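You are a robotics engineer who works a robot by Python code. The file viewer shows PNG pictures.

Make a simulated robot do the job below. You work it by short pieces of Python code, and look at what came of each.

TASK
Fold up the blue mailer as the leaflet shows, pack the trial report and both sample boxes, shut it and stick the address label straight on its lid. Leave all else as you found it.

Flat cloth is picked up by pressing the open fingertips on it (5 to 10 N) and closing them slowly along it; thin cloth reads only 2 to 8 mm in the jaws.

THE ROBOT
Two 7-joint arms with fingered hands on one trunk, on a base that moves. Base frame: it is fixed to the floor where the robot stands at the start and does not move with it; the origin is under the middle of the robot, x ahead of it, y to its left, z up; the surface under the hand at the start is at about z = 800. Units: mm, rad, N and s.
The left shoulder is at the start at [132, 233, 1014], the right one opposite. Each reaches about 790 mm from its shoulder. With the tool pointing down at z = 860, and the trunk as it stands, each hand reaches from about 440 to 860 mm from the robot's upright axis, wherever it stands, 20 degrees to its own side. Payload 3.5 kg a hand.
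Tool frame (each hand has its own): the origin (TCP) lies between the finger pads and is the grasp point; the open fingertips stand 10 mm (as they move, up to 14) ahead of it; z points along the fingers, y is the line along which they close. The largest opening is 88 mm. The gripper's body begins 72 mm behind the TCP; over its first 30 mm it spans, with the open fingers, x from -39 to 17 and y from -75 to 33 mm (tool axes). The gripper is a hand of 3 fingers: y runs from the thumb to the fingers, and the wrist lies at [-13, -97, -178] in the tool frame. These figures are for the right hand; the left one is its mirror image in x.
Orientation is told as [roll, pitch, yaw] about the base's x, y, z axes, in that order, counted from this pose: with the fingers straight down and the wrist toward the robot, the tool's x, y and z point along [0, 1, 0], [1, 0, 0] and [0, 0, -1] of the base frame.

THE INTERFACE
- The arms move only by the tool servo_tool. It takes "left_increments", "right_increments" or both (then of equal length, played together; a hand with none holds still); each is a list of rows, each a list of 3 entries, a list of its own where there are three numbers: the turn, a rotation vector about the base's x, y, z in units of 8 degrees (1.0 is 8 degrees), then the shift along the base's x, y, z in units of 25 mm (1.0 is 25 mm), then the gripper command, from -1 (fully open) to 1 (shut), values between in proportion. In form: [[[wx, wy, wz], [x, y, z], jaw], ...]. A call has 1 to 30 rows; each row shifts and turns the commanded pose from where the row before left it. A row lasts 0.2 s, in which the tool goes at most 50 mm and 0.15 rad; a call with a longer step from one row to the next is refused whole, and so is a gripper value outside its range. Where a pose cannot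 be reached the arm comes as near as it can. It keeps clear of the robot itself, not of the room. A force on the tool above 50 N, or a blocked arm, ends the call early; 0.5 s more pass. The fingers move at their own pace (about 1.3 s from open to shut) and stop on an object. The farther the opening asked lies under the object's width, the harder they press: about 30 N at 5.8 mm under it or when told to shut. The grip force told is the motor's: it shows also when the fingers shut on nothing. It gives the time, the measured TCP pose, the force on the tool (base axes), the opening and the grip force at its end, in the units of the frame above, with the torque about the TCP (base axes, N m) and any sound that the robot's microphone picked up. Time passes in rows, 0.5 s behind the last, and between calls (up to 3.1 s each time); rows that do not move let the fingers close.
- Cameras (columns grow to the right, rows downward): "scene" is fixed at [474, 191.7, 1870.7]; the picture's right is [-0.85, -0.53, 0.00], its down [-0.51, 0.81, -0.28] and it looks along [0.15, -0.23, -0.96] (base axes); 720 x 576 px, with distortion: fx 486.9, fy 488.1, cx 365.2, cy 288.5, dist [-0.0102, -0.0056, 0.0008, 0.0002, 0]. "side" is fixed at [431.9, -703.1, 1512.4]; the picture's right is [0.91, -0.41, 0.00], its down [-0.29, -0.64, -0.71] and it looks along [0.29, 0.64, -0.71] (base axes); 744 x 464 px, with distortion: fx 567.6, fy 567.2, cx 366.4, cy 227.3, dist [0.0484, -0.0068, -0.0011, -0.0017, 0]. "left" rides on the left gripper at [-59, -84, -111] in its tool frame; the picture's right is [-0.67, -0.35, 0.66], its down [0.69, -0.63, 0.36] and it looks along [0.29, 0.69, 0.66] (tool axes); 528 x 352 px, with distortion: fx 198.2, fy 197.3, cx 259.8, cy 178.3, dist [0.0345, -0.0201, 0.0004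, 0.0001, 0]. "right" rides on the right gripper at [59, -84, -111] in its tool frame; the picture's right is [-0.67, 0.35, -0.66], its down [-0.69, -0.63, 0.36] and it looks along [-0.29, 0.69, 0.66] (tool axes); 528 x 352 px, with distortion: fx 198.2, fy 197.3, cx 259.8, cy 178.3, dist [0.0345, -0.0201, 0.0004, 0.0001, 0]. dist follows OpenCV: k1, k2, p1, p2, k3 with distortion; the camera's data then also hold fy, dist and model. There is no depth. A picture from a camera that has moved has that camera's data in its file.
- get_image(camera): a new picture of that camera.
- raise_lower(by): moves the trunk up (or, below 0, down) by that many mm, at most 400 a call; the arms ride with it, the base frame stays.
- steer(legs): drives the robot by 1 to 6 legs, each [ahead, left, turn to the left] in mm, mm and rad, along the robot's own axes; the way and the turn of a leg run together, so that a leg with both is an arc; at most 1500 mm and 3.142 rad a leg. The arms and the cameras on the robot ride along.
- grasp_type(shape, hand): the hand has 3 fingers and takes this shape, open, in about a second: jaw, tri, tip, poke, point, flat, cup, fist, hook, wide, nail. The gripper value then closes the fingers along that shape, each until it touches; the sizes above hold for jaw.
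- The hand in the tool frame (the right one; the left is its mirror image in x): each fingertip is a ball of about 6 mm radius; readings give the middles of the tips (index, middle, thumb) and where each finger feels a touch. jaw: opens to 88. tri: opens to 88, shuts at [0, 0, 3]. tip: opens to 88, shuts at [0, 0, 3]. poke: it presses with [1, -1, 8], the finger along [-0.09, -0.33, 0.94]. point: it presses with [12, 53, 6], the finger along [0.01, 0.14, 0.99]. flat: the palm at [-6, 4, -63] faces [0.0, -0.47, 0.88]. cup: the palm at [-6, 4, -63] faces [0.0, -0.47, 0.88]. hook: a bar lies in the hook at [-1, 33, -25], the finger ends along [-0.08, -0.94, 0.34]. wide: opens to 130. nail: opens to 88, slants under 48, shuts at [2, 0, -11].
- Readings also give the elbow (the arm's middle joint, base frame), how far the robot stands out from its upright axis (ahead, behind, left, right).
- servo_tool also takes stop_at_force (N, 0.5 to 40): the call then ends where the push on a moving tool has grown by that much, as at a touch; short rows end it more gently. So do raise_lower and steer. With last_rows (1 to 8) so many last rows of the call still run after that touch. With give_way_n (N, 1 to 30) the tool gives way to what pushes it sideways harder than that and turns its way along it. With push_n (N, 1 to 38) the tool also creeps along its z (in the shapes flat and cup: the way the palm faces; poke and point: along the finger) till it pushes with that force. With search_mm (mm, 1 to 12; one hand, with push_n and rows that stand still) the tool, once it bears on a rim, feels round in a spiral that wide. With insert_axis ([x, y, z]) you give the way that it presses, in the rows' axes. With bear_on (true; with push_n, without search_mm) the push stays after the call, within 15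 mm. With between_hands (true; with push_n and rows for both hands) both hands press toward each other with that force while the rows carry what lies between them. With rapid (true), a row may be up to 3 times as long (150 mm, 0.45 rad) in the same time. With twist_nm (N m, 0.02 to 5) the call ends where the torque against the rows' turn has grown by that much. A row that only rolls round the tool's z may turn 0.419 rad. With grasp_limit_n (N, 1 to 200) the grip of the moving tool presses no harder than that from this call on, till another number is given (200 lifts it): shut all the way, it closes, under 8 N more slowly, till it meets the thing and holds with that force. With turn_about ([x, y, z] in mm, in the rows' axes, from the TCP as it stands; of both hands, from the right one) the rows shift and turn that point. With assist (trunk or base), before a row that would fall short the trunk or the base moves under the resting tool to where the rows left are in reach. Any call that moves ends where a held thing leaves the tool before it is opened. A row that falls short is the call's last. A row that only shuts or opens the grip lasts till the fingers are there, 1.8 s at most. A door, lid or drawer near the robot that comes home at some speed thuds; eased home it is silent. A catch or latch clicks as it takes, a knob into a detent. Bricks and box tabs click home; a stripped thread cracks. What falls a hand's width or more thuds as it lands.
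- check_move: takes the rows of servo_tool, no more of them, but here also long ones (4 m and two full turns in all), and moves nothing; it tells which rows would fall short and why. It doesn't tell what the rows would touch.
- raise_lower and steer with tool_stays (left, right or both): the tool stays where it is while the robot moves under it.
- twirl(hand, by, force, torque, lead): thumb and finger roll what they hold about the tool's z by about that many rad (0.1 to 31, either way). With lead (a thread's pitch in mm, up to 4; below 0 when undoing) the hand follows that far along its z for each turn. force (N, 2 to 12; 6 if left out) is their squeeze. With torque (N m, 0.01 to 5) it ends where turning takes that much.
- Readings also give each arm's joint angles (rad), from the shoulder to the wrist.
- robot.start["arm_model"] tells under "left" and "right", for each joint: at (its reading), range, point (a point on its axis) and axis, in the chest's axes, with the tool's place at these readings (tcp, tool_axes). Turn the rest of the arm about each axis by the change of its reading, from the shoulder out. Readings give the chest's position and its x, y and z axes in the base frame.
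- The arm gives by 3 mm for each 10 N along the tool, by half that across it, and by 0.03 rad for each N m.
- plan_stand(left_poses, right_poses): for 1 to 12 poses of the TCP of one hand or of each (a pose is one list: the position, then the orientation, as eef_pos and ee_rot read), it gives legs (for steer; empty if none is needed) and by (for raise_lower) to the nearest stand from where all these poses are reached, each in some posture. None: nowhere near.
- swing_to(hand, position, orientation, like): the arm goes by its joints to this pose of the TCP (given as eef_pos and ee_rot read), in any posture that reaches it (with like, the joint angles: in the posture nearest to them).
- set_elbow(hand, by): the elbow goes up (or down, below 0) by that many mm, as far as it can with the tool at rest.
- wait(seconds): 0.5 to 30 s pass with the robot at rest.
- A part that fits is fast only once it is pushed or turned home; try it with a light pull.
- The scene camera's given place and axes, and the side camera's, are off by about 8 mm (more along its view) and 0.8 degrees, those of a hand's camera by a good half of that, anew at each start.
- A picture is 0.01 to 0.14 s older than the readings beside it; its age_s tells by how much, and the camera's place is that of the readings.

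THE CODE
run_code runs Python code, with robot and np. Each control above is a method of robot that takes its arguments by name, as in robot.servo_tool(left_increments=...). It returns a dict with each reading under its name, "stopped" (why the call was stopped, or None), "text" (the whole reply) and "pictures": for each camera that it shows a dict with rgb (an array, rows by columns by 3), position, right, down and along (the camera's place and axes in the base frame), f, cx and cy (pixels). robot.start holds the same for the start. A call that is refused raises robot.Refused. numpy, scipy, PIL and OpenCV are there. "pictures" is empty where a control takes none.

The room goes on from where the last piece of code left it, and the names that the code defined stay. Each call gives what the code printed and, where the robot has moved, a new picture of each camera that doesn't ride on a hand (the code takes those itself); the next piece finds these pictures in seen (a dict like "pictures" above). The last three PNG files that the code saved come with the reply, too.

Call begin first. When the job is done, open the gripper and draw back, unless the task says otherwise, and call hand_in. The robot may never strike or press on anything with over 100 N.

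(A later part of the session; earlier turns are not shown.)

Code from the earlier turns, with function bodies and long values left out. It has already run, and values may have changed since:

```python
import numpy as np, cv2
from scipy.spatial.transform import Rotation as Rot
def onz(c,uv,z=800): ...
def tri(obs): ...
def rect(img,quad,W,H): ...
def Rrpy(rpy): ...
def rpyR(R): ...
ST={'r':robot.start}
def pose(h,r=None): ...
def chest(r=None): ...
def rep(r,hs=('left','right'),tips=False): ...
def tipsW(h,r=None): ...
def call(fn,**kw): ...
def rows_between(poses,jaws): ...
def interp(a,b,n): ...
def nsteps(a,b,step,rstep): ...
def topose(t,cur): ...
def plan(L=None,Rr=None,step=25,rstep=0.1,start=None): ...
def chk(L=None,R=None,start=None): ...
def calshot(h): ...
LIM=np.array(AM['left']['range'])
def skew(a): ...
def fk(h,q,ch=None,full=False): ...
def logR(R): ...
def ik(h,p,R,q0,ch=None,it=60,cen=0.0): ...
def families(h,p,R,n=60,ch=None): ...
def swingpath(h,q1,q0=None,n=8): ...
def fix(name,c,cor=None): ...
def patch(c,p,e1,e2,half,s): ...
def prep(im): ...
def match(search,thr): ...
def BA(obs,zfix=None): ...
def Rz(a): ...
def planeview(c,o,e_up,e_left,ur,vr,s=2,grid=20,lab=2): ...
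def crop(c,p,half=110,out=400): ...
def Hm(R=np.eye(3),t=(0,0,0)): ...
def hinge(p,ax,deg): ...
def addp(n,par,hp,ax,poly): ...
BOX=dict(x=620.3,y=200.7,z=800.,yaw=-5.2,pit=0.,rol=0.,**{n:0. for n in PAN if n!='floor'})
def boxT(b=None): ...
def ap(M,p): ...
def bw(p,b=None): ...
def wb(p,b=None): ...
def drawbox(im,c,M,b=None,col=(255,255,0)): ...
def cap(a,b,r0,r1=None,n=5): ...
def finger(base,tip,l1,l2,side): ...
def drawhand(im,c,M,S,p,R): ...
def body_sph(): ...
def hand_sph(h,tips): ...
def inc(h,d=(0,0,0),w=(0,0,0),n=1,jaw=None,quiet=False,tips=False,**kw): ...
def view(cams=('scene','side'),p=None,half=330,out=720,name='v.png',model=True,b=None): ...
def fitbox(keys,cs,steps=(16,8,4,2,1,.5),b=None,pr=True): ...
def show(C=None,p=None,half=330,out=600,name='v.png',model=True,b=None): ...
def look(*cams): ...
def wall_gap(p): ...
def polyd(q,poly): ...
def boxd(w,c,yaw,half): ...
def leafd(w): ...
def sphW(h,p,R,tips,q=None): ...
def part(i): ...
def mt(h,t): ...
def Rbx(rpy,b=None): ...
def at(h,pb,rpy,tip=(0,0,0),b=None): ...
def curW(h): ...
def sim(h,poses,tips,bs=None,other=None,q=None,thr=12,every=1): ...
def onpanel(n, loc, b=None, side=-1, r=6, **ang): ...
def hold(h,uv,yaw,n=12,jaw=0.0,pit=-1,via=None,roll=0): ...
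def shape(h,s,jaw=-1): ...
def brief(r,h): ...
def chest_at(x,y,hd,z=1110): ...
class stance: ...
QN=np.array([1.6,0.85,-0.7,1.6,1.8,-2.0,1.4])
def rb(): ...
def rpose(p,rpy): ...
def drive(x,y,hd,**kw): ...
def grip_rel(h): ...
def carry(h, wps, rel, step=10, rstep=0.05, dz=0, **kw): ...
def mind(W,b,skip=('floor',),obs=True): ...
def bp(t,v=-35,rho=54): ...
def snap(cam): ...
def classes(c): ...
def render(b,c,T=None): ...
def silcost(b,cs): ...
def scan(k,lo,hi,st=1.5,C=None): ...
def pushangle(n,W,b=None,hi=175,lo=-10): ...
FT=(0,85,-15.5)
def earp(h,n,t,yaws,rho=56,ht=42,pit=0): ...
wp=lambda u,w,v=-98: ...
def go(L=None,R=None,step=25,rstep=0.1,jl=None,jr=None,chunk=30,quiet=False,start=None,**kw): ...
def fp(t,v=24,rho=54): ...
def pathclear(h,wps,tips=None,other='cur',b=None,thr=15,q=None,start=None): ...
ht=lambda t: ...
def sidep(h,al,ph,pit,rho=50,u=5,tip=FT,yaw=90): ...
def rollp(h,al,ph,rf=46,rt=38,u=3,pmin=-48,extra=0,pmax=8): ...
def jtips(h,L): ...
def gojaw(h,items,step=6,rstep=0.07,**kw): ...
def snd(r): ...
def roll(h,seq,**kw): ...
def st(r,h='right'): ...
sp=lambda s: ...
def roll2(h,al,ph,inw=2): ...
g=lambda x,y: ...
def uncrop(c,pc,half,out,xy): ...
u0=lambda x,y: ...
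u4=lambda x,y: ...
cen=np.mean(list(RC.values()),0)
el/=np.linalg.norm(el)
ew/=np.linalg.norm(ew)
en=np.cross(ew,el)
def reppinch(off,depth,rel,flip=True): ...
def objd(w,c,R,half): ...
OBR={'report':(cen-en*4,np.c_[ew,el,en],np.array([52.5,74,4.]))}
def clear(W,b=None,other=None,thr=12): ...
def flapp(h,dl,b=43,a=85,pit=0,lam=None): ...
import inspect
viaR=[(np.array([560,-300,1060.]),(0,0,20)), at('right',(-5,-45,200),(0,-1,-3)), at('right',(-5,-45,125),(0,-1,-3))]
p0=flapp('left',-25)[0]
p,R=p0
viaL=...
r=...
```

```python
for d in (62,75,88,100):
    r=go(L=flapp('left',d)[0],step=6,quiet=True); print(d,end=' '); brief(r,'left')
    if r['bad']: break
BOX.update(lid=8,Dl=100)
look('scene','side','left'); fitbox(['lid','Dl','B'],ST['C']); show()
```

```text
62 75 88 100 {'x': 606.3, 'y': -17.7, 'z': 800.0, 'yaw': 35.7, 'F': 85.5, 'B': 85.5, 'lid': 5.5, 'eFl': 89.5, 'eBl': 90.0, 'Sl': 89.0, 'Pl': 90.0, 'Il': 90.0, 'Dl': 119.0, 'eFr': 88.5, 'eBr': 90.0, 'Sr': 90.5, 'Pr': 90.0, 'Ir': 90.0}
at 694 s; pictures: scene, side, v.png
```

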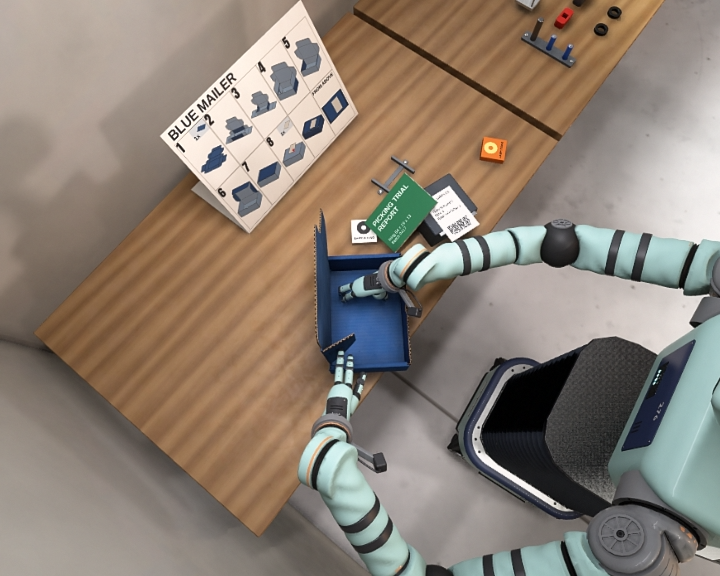

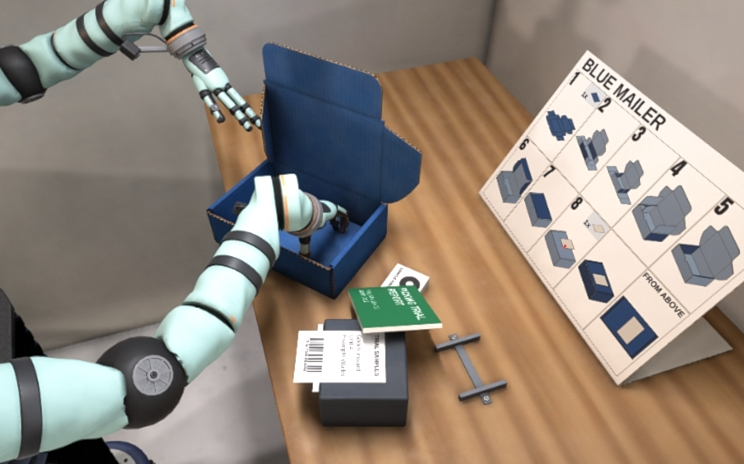

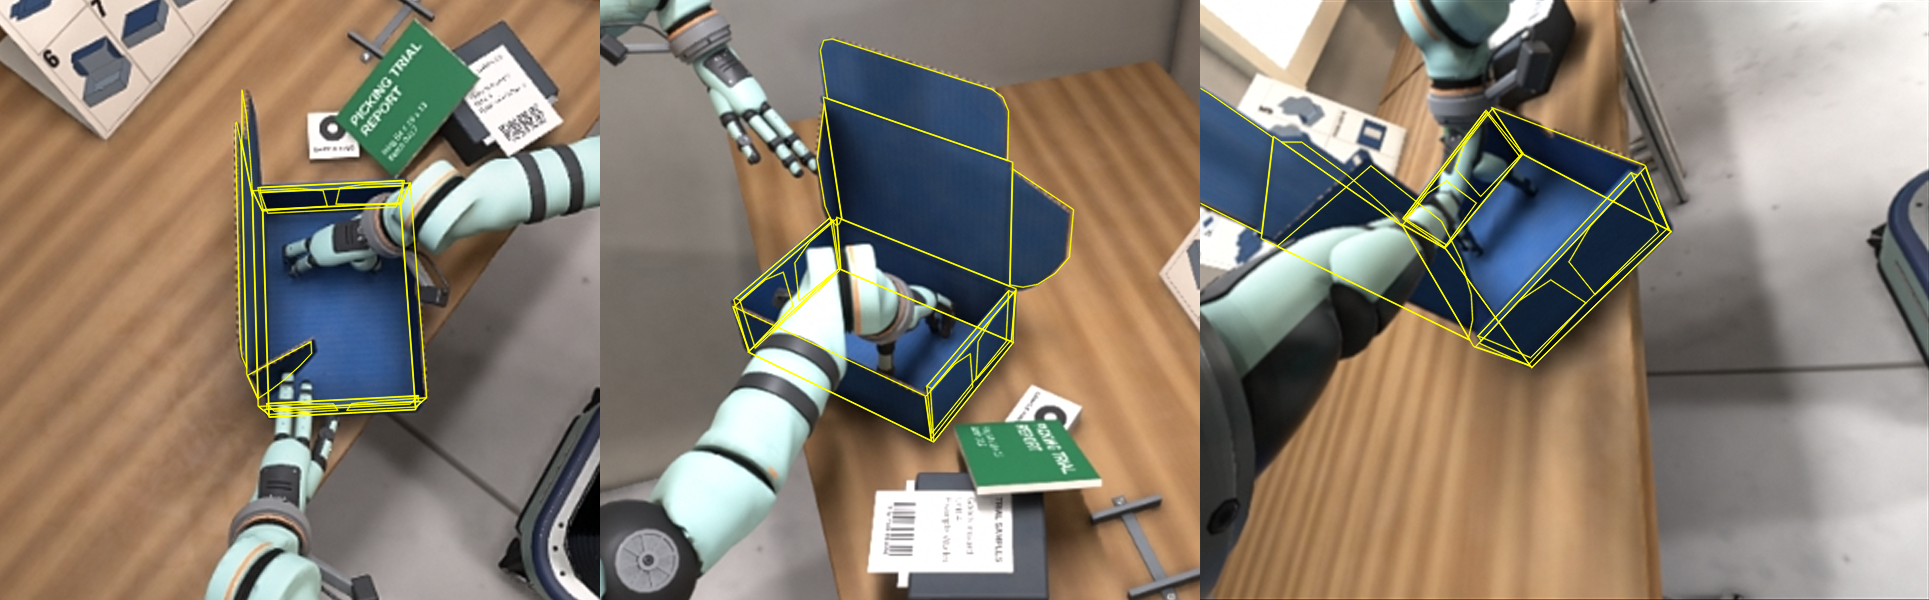

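```python
r=go(L=flapp('left',112)[0],step=5)
BOX.update(lid=0,Dl=132)
look('scene','side','left'); fitbox(['lid','Dl'],ST['C']); show(name='a.png')
r=go(L=[flapp('left',d,lam=4)[0] for d in (100,85,70,55)],step=6)
BOX.update(lid=2,Dl=92)
look('scene','side','left'); fitbox(['lid','Dl','B'],ST['C']); show()
```

```text
L [537.5 163.  950.6] [  0.2  -0.5 -53.8] F [-3.4  2.7  0.4] w 80.4 g 0.0 elb [252. 340. 999.] gap 216
  > left_touch: [-, [13.3, 97.3, -17.4], -]
  > right_touch: [-, [-8.0, 47.5, 8.2], [2.7, -50.8, 7.1]]
{'x': 606.3, 'y': -17.7, 'z': 800.0, 'yaw': 35.7, 'F': 85.5, 'B': 85.5, 'lid': 1.5, 'eFl': 89.5, 'eBl': 90.0, 'Sl': 89.0, 'Pl': 90.0, 'Il': 90.0, 'Dl': 196.0, 'eFr': 88.5, 'eBr': 90.0, 'Sr': 90.5, 'Pr': 90.0, 'Ir': 90.0}
L [538.6 207.7 945. ] [ -0.3   0.3 -68.3] F [ 0.5 -0.3  0. ] w 80.4 g 0.0 elb [ 255.  346. 1011.] gap 210
  > right_touch: [-, [-8.5, 47.4, 8.7], [2.1, -52.3, 7.6]]
{'x': 606.3, 'y': -17.7, 'z': 800.0, 'yaw': 35.7, 'F': 85.5, 'B': 85.5, 'lid': 5.0, 'eFl': 89.5, 'eBl': 90.0, 'Sl': 89.0, 'Pl': 90.0, 'Il': 90.0, 'Dl': 84.0, 'eFr': 88.5, 'eBr': 90.0, 'Sr': 90.5, 'Pr': 90.0, 'Ir': 90.0}
at 698 s; pictures: scene, side, a.png, v.png
```

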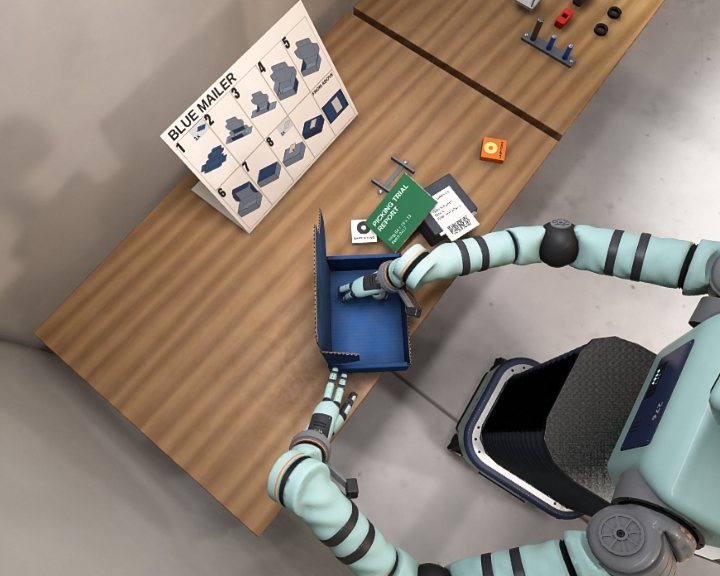

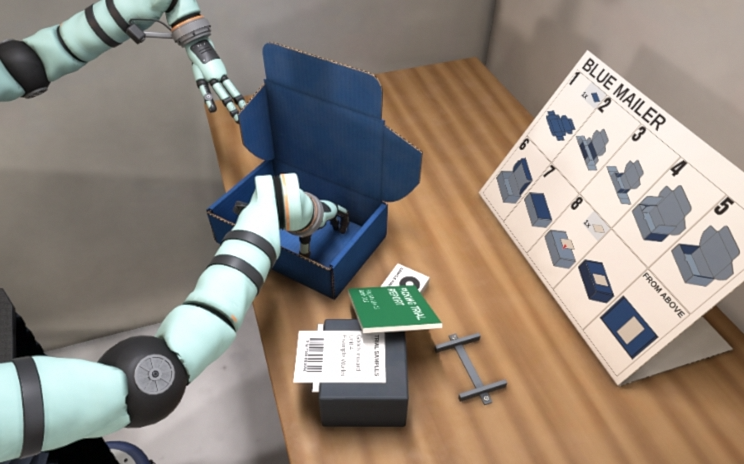

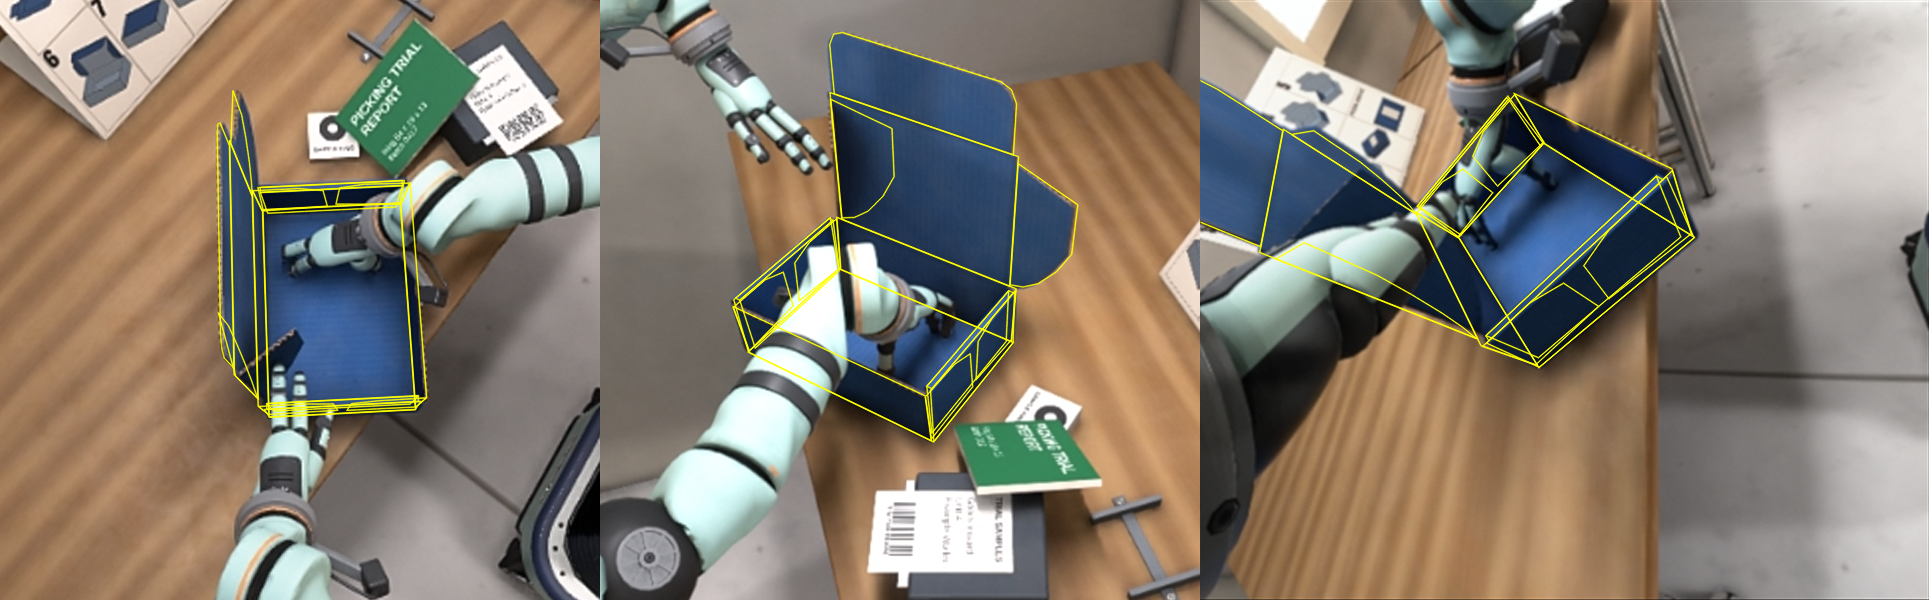

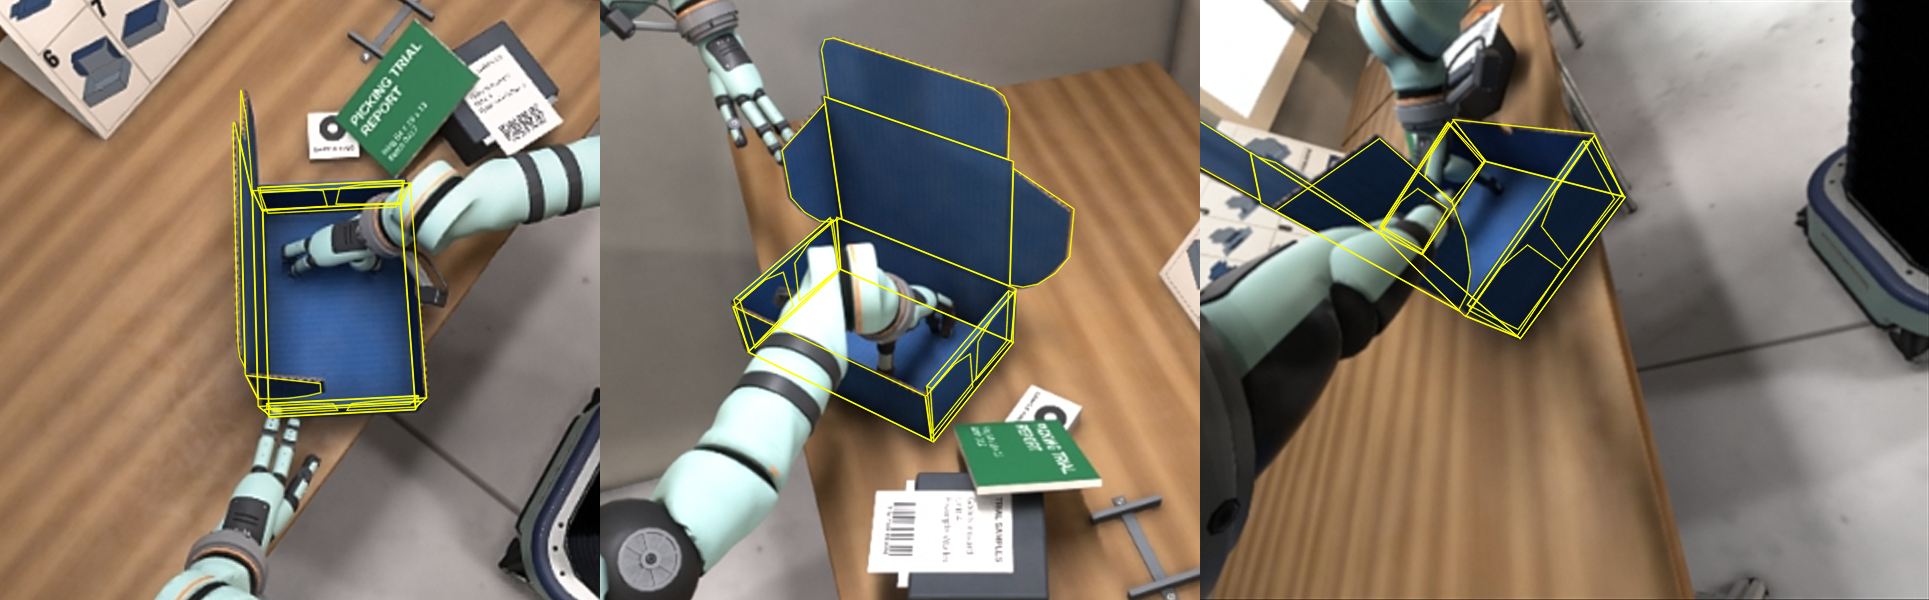

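```python
r=go(L=[flapp('left',d,lam=np.interp(d,[70,100,120],[4,2,-5]))[0] for d in (70,85,100,112,124)],step=5)
look('scene','side','left'); BOX.update(lid=-3,Dl=143); fitbox(['lid'],ST['C']); show(name='a.png')
r=go(L=[flapp('left',d,lam=np.interp(d,[70,100,120],[4,2,-5]))[0] for d in (112,100,85,70,55)],step=6)
BOX.update(lid=2,Dl=97)
look('scene','side','left'); fitbox(['lid','Dl'],ST['C'],steps=(4,2,1,.5)); show()
```

```text
L [541.9 153.6 950.6] [  0.2   0.  -48.8] F [-2.4  1.7  0.1] w 80.4 g 0.1 elb [ 252.  340. 1003.] gap 216
  > left_touch: [-, [13.3, 95.7, -16.1], -]
  > right_touch: [-, [-8.1, 47.2, 10.4], [3.9, -51.5, 6.6]]
{'x': 606.3, 'y': -17.7, 'z': 800.0, 'yaw': 35.7, 'F': 85.5, 'B': 85.5, 'lid': -4.5, 'eFl': 89.5, 'eBl': 90.0, 'Sl': 89.0, 'Pl': 90.0, 'Il': 90.0, 'Dl': 143.0, 'eFr': 88.5, 'eBr': 90.0, 'Sr': 90.5, 'Pr': 90.0, 'Ir': 90.0}
L [537.2 209.1 944.6] [ -0.3  -0.1 -68.5] F [-0.1 -0.1 -0.4] w 80.4 g 0.0 elb [ 249.  344. 1017.] gap 212
  > right_touch: [-, [-7.4, 48.0, 10.4], [2.6, -51.3, 7.0]]
{'x': 606.3, 'y': -17.7, 'z': 800.0, 'yaw': 35.7, 'F': 85.5, 'B': 85.5, 'lid': -1.0, 'eFl': 89.5, 'eBl': 90.0, 'Sl': 89.0, 'Pl': 90.0, 'Il': 90.0, 'Dl': 92.5, 'eFr': 88.5, 'eBr': 90.0, 'Sr': 90.5, 'Pr': 90.0, 'Ir': 90.0}
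at 704 s; pictures: scene, side, a.png, v.png
```

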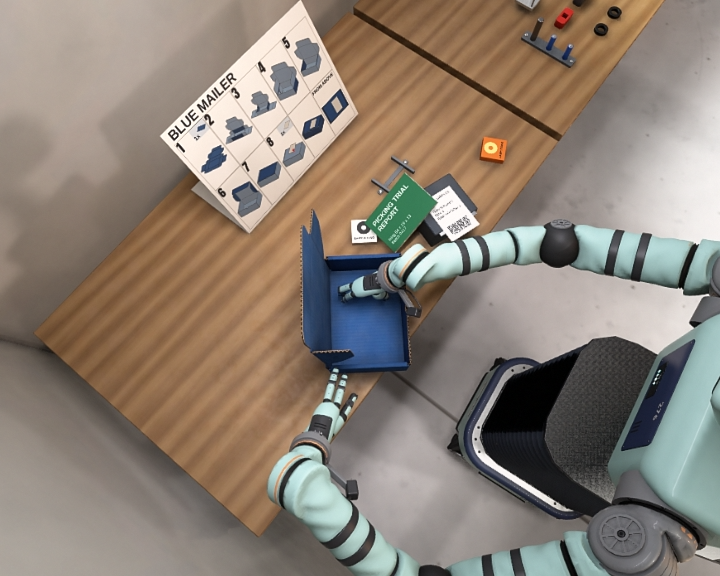

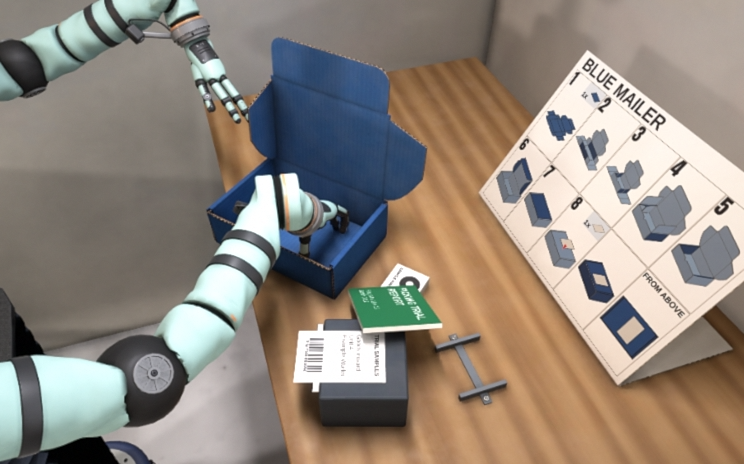

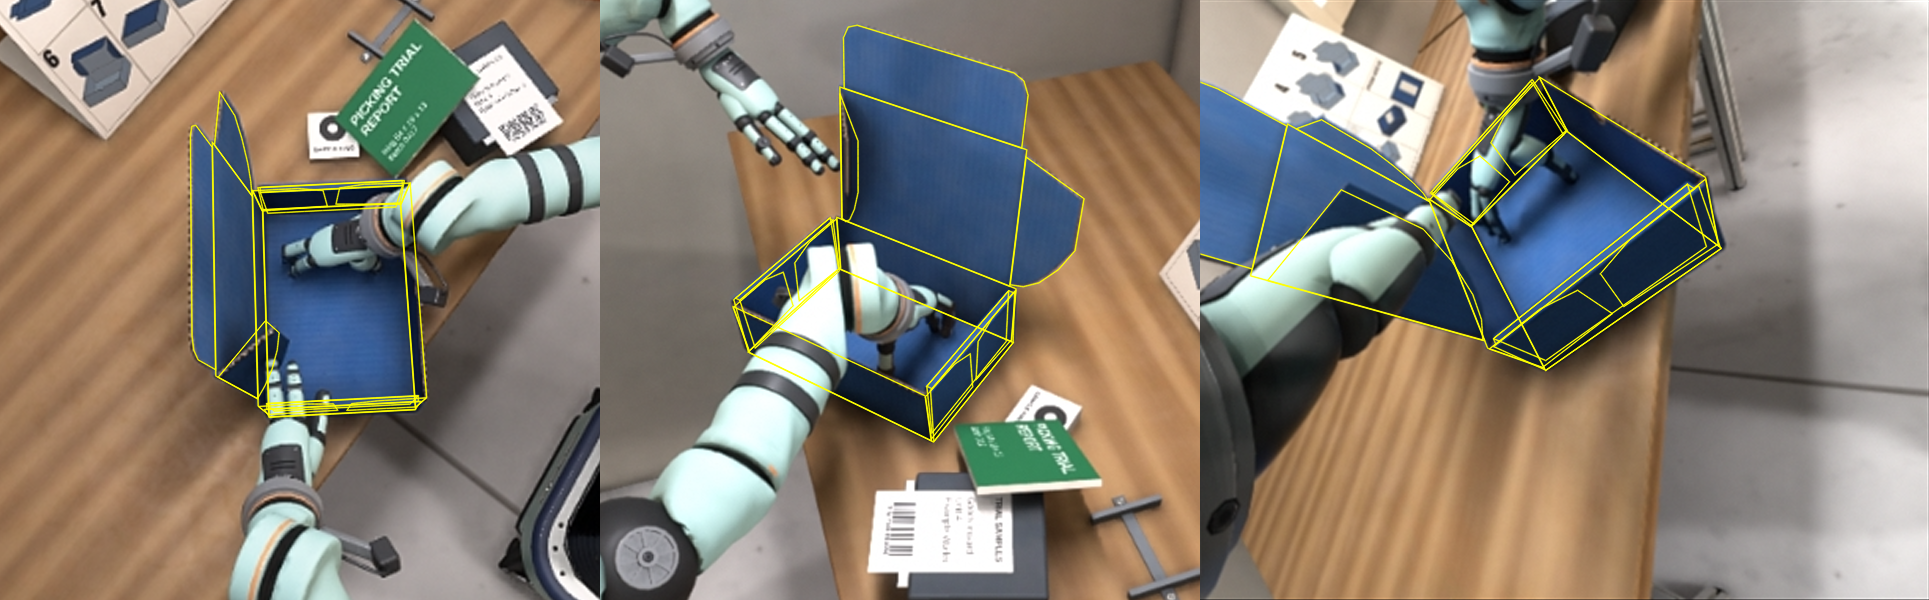

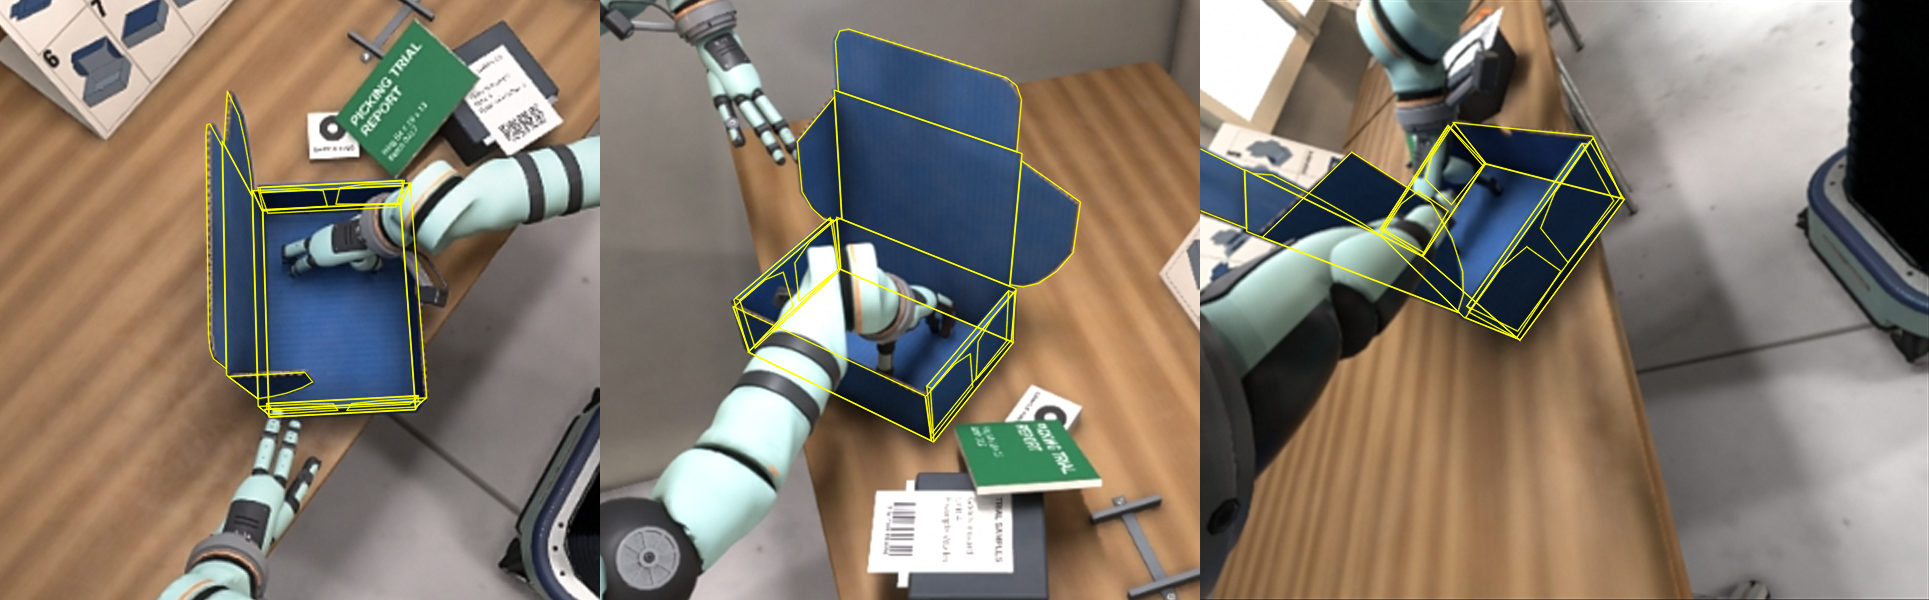

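```python
LID0=-1
r=go(R=[at('right',(0,-45,60),(0,-1,-3)),at('right',(-5,-45,125),(0,-1,-3)),at('right',(-10,-45,200),(0,-1,-3)),(np.array([540,-330,1060.]),(0,0,20))])
r=go(L=[at('left',(30,200,175),(0,0,-95),FT),at('left',(-40,190,200),(0,0,-60),FT)],chunk=6)
r=shape('left','jaw'); r=inc('left',n=3,jaw=0.1,tips=True)
wp=[at('left',(-85,110,170),(0,0,-25)),at('left',(-85,45,125),(0,0,0)),at('left',(-85,45,55),(0,0,0))]
pathclear('left',wp)
rel=(np.array([-85,45,55.]),Rz(-BOX['yaw'])@wp[-1][1])
cw=[(620,40,33),(645,75,15),(650,80,-15),(650,75,-45)]
sim('left',[at('left',rel[0],rel[1],b=dict(BOX,x=c[0],y=c[1],yaw=c[2])) for c in cw],ST['r']['left_fingertips'],bs=[dict(x=c[0],y=c[1],yaw=c[2]) for c in cw]);
```

```text
R [ 539.9 -332.8 1052.2] [ 0.1  0.6 20.1] F [1.1 1.  0. ] w 78.0 g 0.1 elb [ 293. -551. 1068.] 
L [383.5 149.7 986.7] [  0.4   0.  -24.4] F [-0.2  0.  -0.2] w 80.4 g 0.1 elb [ 133.  420. 1084.] gap 142
L [383.2 149.9 986.3] [  0.3   0.  -24.6] F [ 0.4 -0.5  0.1] w 38.6 g 0.1 elb [ 132.  420. 1079.] gap 142
   tips [[404.4, 135.2, 983.3], [409.4, 148.0, 983.1], [359.8, 161.5, 983.1]]
left path: {} joint (0.07, 4)  gap 140
0 [524.  31. 855.]  j7:0.43 elb [ 326.  254. 1007.] {}
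1 [551.  96. 855.]  j4:0.64 elb [ 286.  316. 1010.] {}
2 [580. 145. 855.]  j4:0.81 elb [ 257.  353. 1030.] {}
3 [622. 167. 855.]  j5:0.99 elb [ 286.  325. 1032.] {}
at 715 s; pictures: scene, side
```

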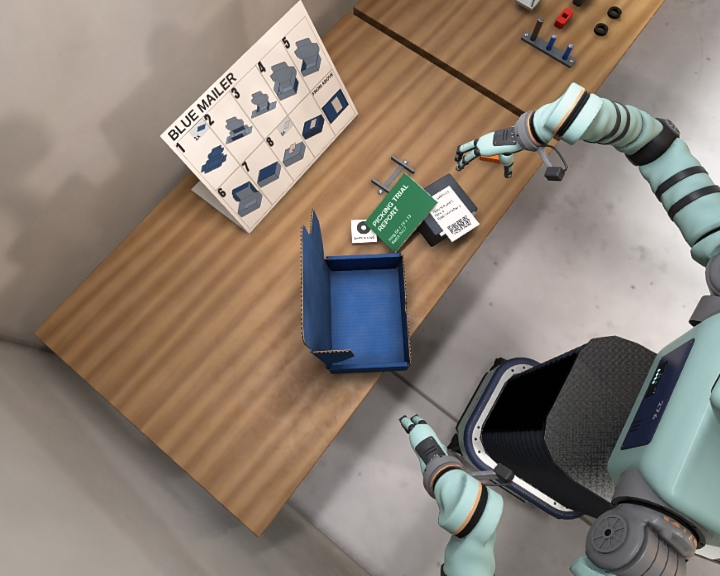

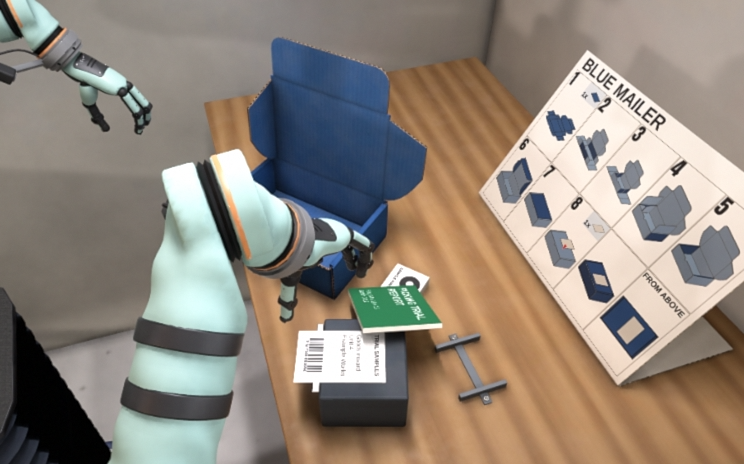

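```python
r=go(L=wp,chunk=6,step=20)
r=inc('left',n=2,jaw=1,grasp_limit_n=25,tips=True)
REL=grip_rel('left')
r=carry('left',[(620,40,33),(645,75,20)],REL)
look('scene','side'); fitbox(['x','y','yaw'],ST['C']); show()
```

```text
L [510.5 -33.5 854.9] [ 0.2  0.2 36. ] F [ 0.  -0.7 -0.5] w 38.8 g 0.1 elb [ 357.  201. 1074.] gap 350
L [510.4 -33.6 855. ] [ 0.1  0.1 36. ] F [ 1.1 -0.2  0.4] w 0.3 g 25.1 elb [ 359.  202. 1070.] gap 350
   tips [[516.0, -35.6, 851.7], [509.2, -24.2, 853.4], [506.7, -36.7, 852.8]]
  > left_touch: [[-5.2, 1.5, 3.0], [8.5, -0.1, 3.0], [-0.1, -2.2, 1.5]]
L [549.8  88.3 855.5] [-0.2  0.1 20.6] F [-0.3 -0.5 -0.5] w 0.2 g 25.6 elb [ 303.  312. 1067.] gap 242
  > left_touch: [[-4.4, 1.1, 2.4], [6.2, 1.3, 3.5], [-0.5, -1.9, 2.1]]
expect [646.5  78.1  20.3]
{'x': 639.5, 'y': 70.1, 'z': 800.0, 'yaw': 16.8, 'F': 85.5, 'B': 85.5, 'lid': -1.0, 'eFl': 89.5, 'eBl': 90.0, 'Sl': 89.0, 'Pl': 90.0, 'Il': 90.0, 'Dl': 92.5, 'eFr': 88.5, 'eBr': 90.0, 'Sr': 90.5, 'Pr': 90.0, 'Ir': 90.0}
at 729 s; pictures: scene, side, v.png
```

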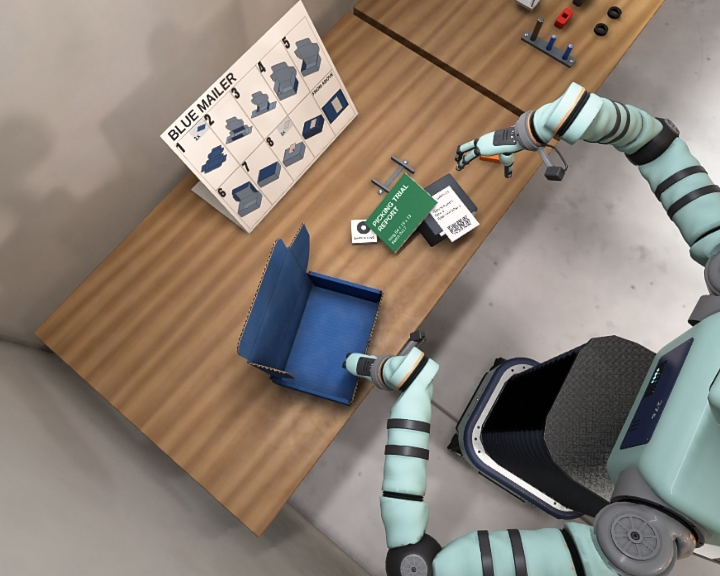

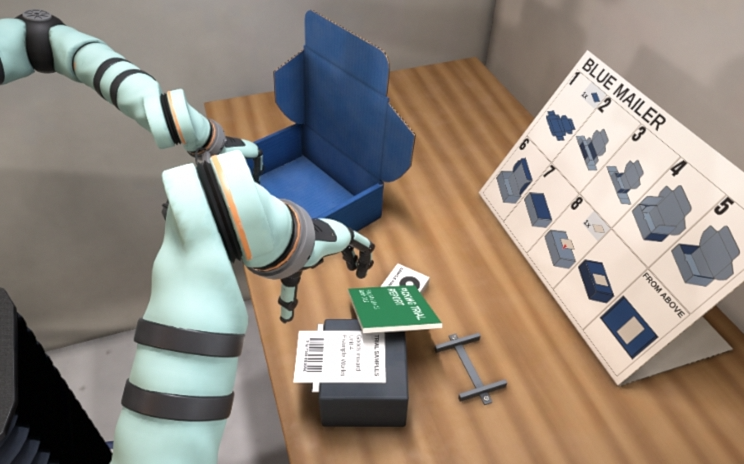

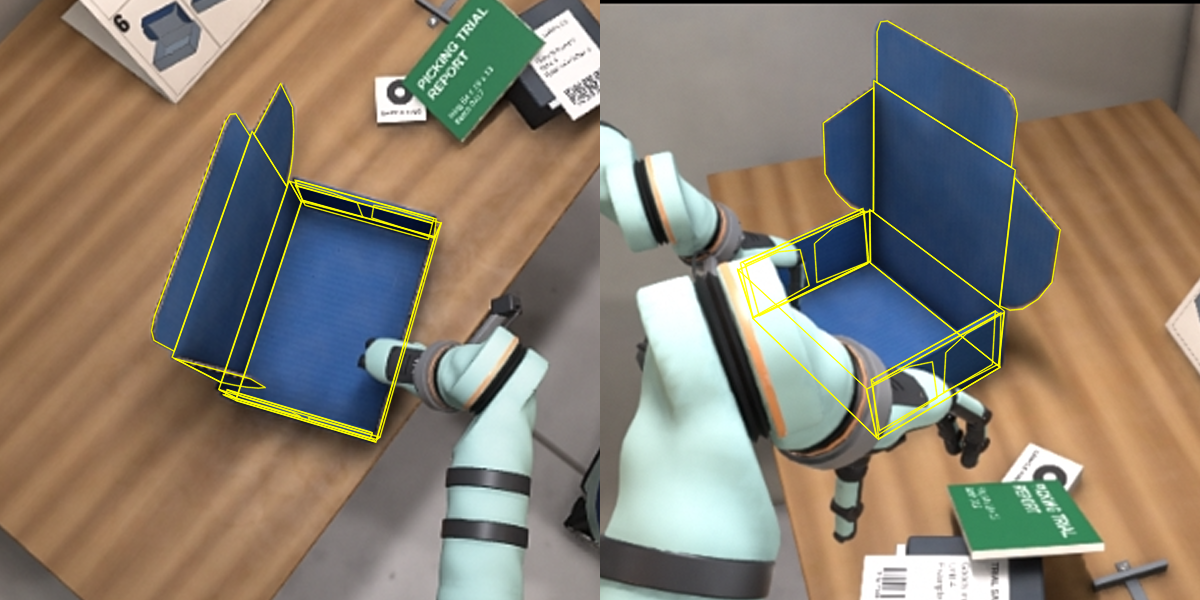

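```python
qR=np.array(ST['r']['right_joint angles'])
def reach(h,p,R,q0,n=8):
    # continuous IK from present pose
    p0,R0,_,_=fk(h,q0,full=True); q=q0.copy()
    for (pp,RR) in interp((p0,R0),(p,R),n): q,e,pts=ik(h,pp,RR,q,cen=0.5)
    m=np.minimum(q-LIM[:,0],LIM[:,1]-q); return q,e,pts,m
for flip in (False,True):
  for off in (0,28):
    for rel in (-20,0,20):
        p,R=reppinch(off,22,rel,flip)
        q,e,pts,m=reach('right',p,R,qR,16)
        W=sphW('right',p,R,jtips('right',36),q)
        print(flip,off,rel,p.round(),'z',R[:,2].round(2),'FAIL' if e>3e-3 else '', 'j%d:%.2f'%(m.argmin()+1,m.min()),'elb',pts[3].round(),clear(W,None,None,12))
```

```text
False 0 -20 [ 652. -299.  888.] z [ 0.27  0.95 -0.18] FAIL j4:0.40 elb [ 341. -428.  989.] {'table': 'wrist-32', 'disp': 'thumb-18', 'orange': 'wrist-35', 'report': 'idx6'}
False 0 0 [ 652. -299.  889.] z [ 0.2   0.84 -0.51] FAIL j4:0.16 elb [ 348. -423. 1002.] {'disp': 'thumb-11', 'report': 'idx7'}
False 0 20 [ 652. -298.  890.] z [ 0.11  0.63 -0.77]  j4:0.57 elb [ 335. -428.  979.] {'disp': 'thumb-7', 'report': 'thumb5'}
False 28 -20 [ 678. -307.  886.] z [ 0.27  0.95 -0.18] FAIL j4:0.41 elb [ 331. -439.  978.] {'table': 'wrist-35', 'disp': 'thumb9', 'orange': 'arm-29', 'report': 'idx6'}
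False 28 0 [ 679. -307.  887.] z [ 0.2   0.84 -0.51] FAIL j4:0.07 elb [ 345. -387.  978.] {'disp': 'thumb12', 'report': 'idx8'}
False 28 20 [ 679. -306.  887.] z [ 0.11  0.63 -0.77] FAIL j4:0.44 elb [ 361. -430. 1051.] {'report': 'thumb5'}
True 0 -20 [ 652. -299.  888.] z [ 0.27  0.95 -0.18]  j7:0.43 elb [ 322. -489. 1008.] {'disp': 'mid-26', 'report': 'thumb5'}
True 0 0 [ 652. -299.  889.] z [ 0.2   0.84 -0.51]  j7:0.23 elb [ 347. -468. 1054.] {'disp': 'mid-23', 'report': 'idx8'}
True 0 20 [ 652. -298.  890.] z [ 0.11  0.63 -0.77]  j7:0.14 elb [ 372. -417. 1106.] {'disp': 'mid-8', 'report': 'idx6'}
True 28 -20 [ 678. -307.  886.] z [ 0.27  0.95 -0.18]  j7:0.57 elb [ 346. -454. 1025.] {'disp': 'mid1', 'report': 'thumb5'}
True 28 0 [ 679. -307.  887.] z [ 0.2   0.84 -0.51]  j7:0.38 elb [ 366. -421. 1061.] {'disp': 'mid3', 'report': 'idx7'}
True 28 20 [ 679. -306.  887.] z [ 0.11  0.63 -0.77] FAIL j4:0.04 elb [ 380. -357. 1093.] {'disp': 'mid4', 'report': 'idx6'}
at 729 s; pictures: none, as the robot has not moved
```

```python
Rrep0=np.c_[ew,el,en]; crep0=cen-en*4
def repinbox(uc,vc,psi,inc_,b,dz=0,roll=0):
    # report lying at centre (uc,vc), heading psi, then raised about its far edge by inc_
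    Rl=Rz(psi)@Rot.from_euler('x',-inc_,degrees=True).as_matrix()@Rot.from_euler('y',roll,degrees=True).as_matrix()
    far=np.array([uc,vc,3.+dz])+Rz(psi)@[0,74,0]
    c=far+Rl@[0,-74,4]
    return bw(c,b),Rz(b['yaw'])@Rl
def handfor(rp,G): return rp[0]+rp[1]@G[0], rp[1]@G[1]
def mkG(off,depth,rel,flip):
    p,R=reppinch(off,depth,rel,flip); return Rrep0.T@(p-crep0),Rrep0.T@R
OBRs=dict(OBR)
for rel in (0,15):
    G=mkG(35,22,rel,True); q0,e,_,m=reach('right',*reppinch(35,22,rel,True),qR,16); print('rel',rel,'pick',e<3e-3,m.argmin()+1,m.min().round(2),clear(sphW('right',*reppinch(35,22,rel,True),jtips('right',36),q0),None,None,15))
    OBR.clear()
    for yw in (-10,-25,-40):
      b=dict(BOX,x=650,y=70,yaw=yw)
      for psi,uc in ((0,-15),(-15,-3)):
        for i_ in (15,):
            p,R=handfor(repinbox(uc,25,psi,i_,b),G); q,e,pts,m=reach('right',p,R,q0,16)
            print(yw,psi,i_,wb(p,b).round(),'FAIL' if e>3e-3 else '','j%d:%.2f'%(m.argmin()+1,m.min()),'elb',pts[3].round(),clear(sphW('right',p,R,jtips('right',26),q),b,None,20))
    OBR.update(OBRs)
```

```text
rel 0 pick True 4 0.35 {'disp': 'mid10', 'report': 'idx8'}
-10 0 15 [ 20. -24.  40.] FAIL j4:0.10 elb [ 354. -267. 1020.] {'floor': 'mid-8', 'lid': 'cam-9', 'eFr': 'palm9', 'eBr': 'palm-3', 'Sr': 'palm-4', 'Pr': 'palm-7', 'Ir': 'palm-7', 'Dr': 'cam-10', 'table': 'mid-5'}
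-10 -15 15 [ 18. -31.  40.]  j7:0.31 elb [ 357. -245. 1053.] {'floor': 'mid-8', 'eFr': 'palm-2', 'eBr': 'palm-1', 'Sr': 'palm-7', 'Pr': 'palm-10', 'Ir': 'palm-13', 'Dr': 'cam18', 'table': 'mid-5'}
-25 0 15 [ 20. -24.  40.]  j7:0.30 elb [ 360. -248. 1059.] {'floor': 'mid-8', 'lid': 'cam-9', 'eFr': 'palm9', 'eBr': 'palm-3', 'Sr': 'palm-4', 'Pr': 'palm-7', 'Ir': 'palm-7', 'Dr': 'cam-10', 'table': 'mid-5'}
-25 -15 15 [ 18. -31.  40.]  j7:0.00 elb [ 361. -234. 1123.] {'floor': 'mid-8', 'eFr': 'palm-2', 'eBr': 'palm-1', 'Sr': 'palm-7', 'Pr': 'palm-10', 'Ir': 'palm-13', 'Dr': 'cam18', 'table': 'mid-5'}
-40 0 15 [ 20. -24.  40.]  j5:0.04 elb [ 358. -227. 1126.] {'floor': 'mid-8', 'lid': 'cam-9', 'eFr': 'palm9', 'eBr': 'palm-3', 'Sr': 'palm-4', 'Pr': 'palm-7', 'Ir': 'palm-7', 'Dr': 'cam-10', 'table': 'mid-5'}
-40 -15 15 [ 18. -31.  40.] FAIL j3:0.00 elb [ 351. -214. 1156.] {'floor': 'mid-8', 'eFr': 'palm-2', 'eBr': 'palm-1', 'Sr': 'palm-7', 'Pr': 'palm-10', 'Ir': 'palm-13', 'Dr': 'cam18', 'table': 'mid-5'}
rel 15 pick False 4 0.31 {'disp': 'mid10', 'report': 'idx7'}
-10 0 15 [ 20. -24.  41.] FAIL j4:0.08 elb [ 339. -224. 1022.] {'floor': 'mid2', 'lid': 'cam-8', 'eFr': 'palm20', 'eBr': 'palm12', 'Sr': 'palm12', 'Pr': 'palm7', 'Ir': 'palm7', 'Dr': 'cam10', 'table': 'mid5'}
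-10 -15 15 [ 18. -31.  41.] FAIL j7:0.01 elb [ 340. -194. 1090.] {'floor': 'mid2', 'lid': 'cam11', 'eFr': 'palm12', 'eBr': 'palm6', 'Sr': 'palm6', 'Pr': 'palm0', 'Ir': 'palm0', 'Dr': 'cam12', 'table': 'mid5'}
-25 0 15 [ 20. -24.  41.] FAIL j4:0.11 elb [ 331. -211. 1016.] {'floor': 'mid2', 'lid': 'cam-8', 'eFr': 'palm20', 'eBr': 'palm12', 'Sr': 'palm12', 'Pr': 'palm7', 'Ir': 'palm7', 'Dr': 'cam10', 'table': 'mid5'}
-25 -15 15 [ 18. -31.  41.] FAIL j7:0.00 elb [ 333. -188. 1066.] {'floor': 'mid2', 'lid': 'cam11', 'eFr': 'palm12', 'eBr': 'palm6', 'Sr': 'palm6', 'Pr': 'palm0', 'Ir': 'palm0', 'Dr': 'cam12', 'table': 'mid5'}
-40 0 15 [ 20. -24.  41.] FAIL j7:0.00 elb [ 331. -185. 1066.] {'floor': 'mid2', 'lid': 'cam-8', 'eFr': 'palm20', 'eBr': 'palm12', 'Sr': 'palm12', 'Pr': 'palm7', 'Ir': 'palm7', 'Dr': 'cam10', 'table': 'mid5'}
-40 -15 15 [ 18. -31.  41.] FAIL j2:0.00 elb [ 307. -145. 1095.] {'floor': 'mid2', 'lid': 'cam11', 'eFr': 'palm12', 'eBr': 'palm6', 'Sr': 'palm6', 'Pr': 'palm0', 'Ir': 'palm0', 'Dr': 'cam12', 'table': 'mid5'}
at 729 s; pictures: none, as the robot has not moved
```

```python
print(ST['r']['stands out'],ST['r']['chest position'],ST['r']['trunk travel left (down, up)'],ST['r']['robot x, y, heading'])
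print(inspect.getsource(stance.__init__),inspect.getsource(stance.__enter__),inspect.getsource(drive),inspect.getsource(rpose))
```

```text
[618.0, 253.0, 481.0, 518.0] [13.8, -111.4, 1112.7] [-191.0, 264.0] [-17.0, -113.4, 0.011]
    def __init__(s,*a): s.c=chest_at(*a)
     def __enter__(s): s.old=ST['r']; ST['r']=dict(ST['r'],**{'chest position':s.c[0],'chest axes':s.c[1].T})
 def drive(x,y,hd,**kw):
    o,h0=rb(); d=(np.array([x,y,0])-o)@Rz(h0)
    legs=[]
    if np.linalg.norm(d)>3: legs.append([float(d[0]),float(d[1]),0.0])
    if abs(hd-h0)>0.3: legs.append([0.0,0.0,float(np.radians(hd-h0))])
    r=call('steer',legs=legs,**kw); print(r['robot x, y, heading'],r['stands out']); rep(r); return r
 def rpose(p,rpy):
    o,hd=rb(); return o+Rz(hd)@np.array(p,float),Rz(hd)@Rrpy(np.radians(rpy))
at 729 s; pictures: none, as the robot has not moved
```

```python
G=mkG(30,22,20,False); P0=reppinch(30,22,20,False)
for (x,y,hd,z) in [(-17,-113,0,1110),(40,-113,0,1110),(40,-250,0,1110),(60,-250,15,1110),(60,-350,15,1110),(80,-350,30,1110),(60,-250,15,1000),(60,-350,15,1000)]:
    with stance(x,y,hd,z):
        out=[]
        q,e,pts,m=reach('right',*P0,QN,16); out.append('pick %s j%d:%.2f'%('FAIL' if e>3e-3 else 'ok',m.argmin()+1,m.min())); q0=q
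        for bx,by,yw in ((650,70,-25),(650,70,-45),(640,20,-25)):
            b=dict(BOX,x=bx,y=by,yaw=yw)
            p,R=handfor(repinbox(5,28,0,32,b),G); q,e,pts,m=reach('right',p,R,q0,16); out.append('%s j%d:%.2f'%('FAIL' if e>3e-3 else 'ok',m.argmin()+1,m.min()))
        print((x,y,hd,z),out)
OBR.clear()
for i_ in (24,28,32,36):
    b=dict(BOX,x=650,y=70,yaw=-40); p,R=handfor(repinbox(5,28,0,i_,b),G); print(i_,wb(p,b).round(),clear(sphW('right',p,R,jtips('right',26)),b,None,25))
OBR.update(OBRs)
```

```text
(-17, -113, 0, 1110) ['pick FAIL j4:0.40', 'FAIL j2:0.31', 'ok j2:0.28', 'ok j2:0.31']
(40, -113, 0, 1110) ['pick ok j5:0.55', 'ok j2:0.37', 'ok j2:0.31', 'ok j2:0.48']
(40, -250, 0, 1110) ['pick ok j5:0.78', 'FAIL j2:0.04', 'ok j2:0.05', 'ok j2:0.21']
(60, -250, 15, 1110) ['pick ok j5:0.77', 'ok j2:0.41', 'ok j2:0.28', 'ok j2:0.51']
(60, -350, 15, 1110) ['pick ok j5:0.98', 'FAIL j2:0.17', 'ok j2:0.11', 'ok j2:0.34']
(80, -350, 30, 1110) ['pick ok j4:0.69', 'ok j2:0.50', 'ok j2:0.30', 'ok j2:0.57']
(60, -250, 15, 1000) ['pick ok j4:0.69', 'ok j2:0.53', 'ok j2:0.40', 'ok j2:0.62']
(60, -350, 15, 1000) ['pick ok j4:0.68', 'ok j2:0.35', 'ok j2:0.29', 'ok j2:0.45']
24 [ 35. -13.  60.] {'B': 'wrist16', 'lid': 'wrist16', 'eFr': 'cam19', 'eBr': 'wrist8', 'Sr': 'wrist6', 'Pr': 'wrist6', 'Ir': 'palm8', 'Dr': 'wrist1'}
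28 [35. -9. 68.] {'B': 'wrist22', 'lid': 'wrist11', 'eFr': 'cam20', 'eBr': 'wrist12', 'Sr': 'wrist8', 'Pr': 'wrist8', 'Ir': 'wrist12', 'Dr': 'wrist-1'}
32 [35. -4. 75.] {'lid': 'wrist6', 'eBr': 'wrist24', 'Sr': 'wrist19', 'Pr': 'wrist19', 'Ir': 'wrist21', 'Dr': 'wrist-4'}
36 [35.  1. 82.] {'lid': 'wrist6', 'Dr': 'wrist-6'}
at 729 s; pictures: none, as the robot has not moved
```

```python
REL=grip_rel('left')
r=carry('left',[(650,80,0),(650,80,-20),(650,75,-42)],REL)
look('scene','side'); fitbox(['x','y','yaw'],ST['C']); show()
```

```text
L [619.4 159.4 854.9] [ -0.4  -0.1 -38.2] F [0.1 0.4 0.6] w 0.2 g 25.3 elb [ 280.  334. 1062.] gap 221
  > left_touch: [[-6.9, 2.3, 4.1], [8.6, 0.1, 3.4], [-1.8, -1.1, 1.1]]
expect [650.4  73.3 -42. ]
{'x': 672.4, 'y': 84.8, 'z': 800.0, 'yaw': -26.0, 'F': 85.5, 'B': 85.5, 'lid': -1.0, 'eFl': 89.5, 'eBl': 90.0, 'Sl': 89.0, 'Pl': 90.0, 'Il': 90.0, 'Dl': 92.5, 'eFr': 88.5, 'eBr': 90.0, 'Sr': 90.5, 'Pr': 90.0, 'Ir': 90.0}
at 735 s; pictures: scene, side, v.png
```

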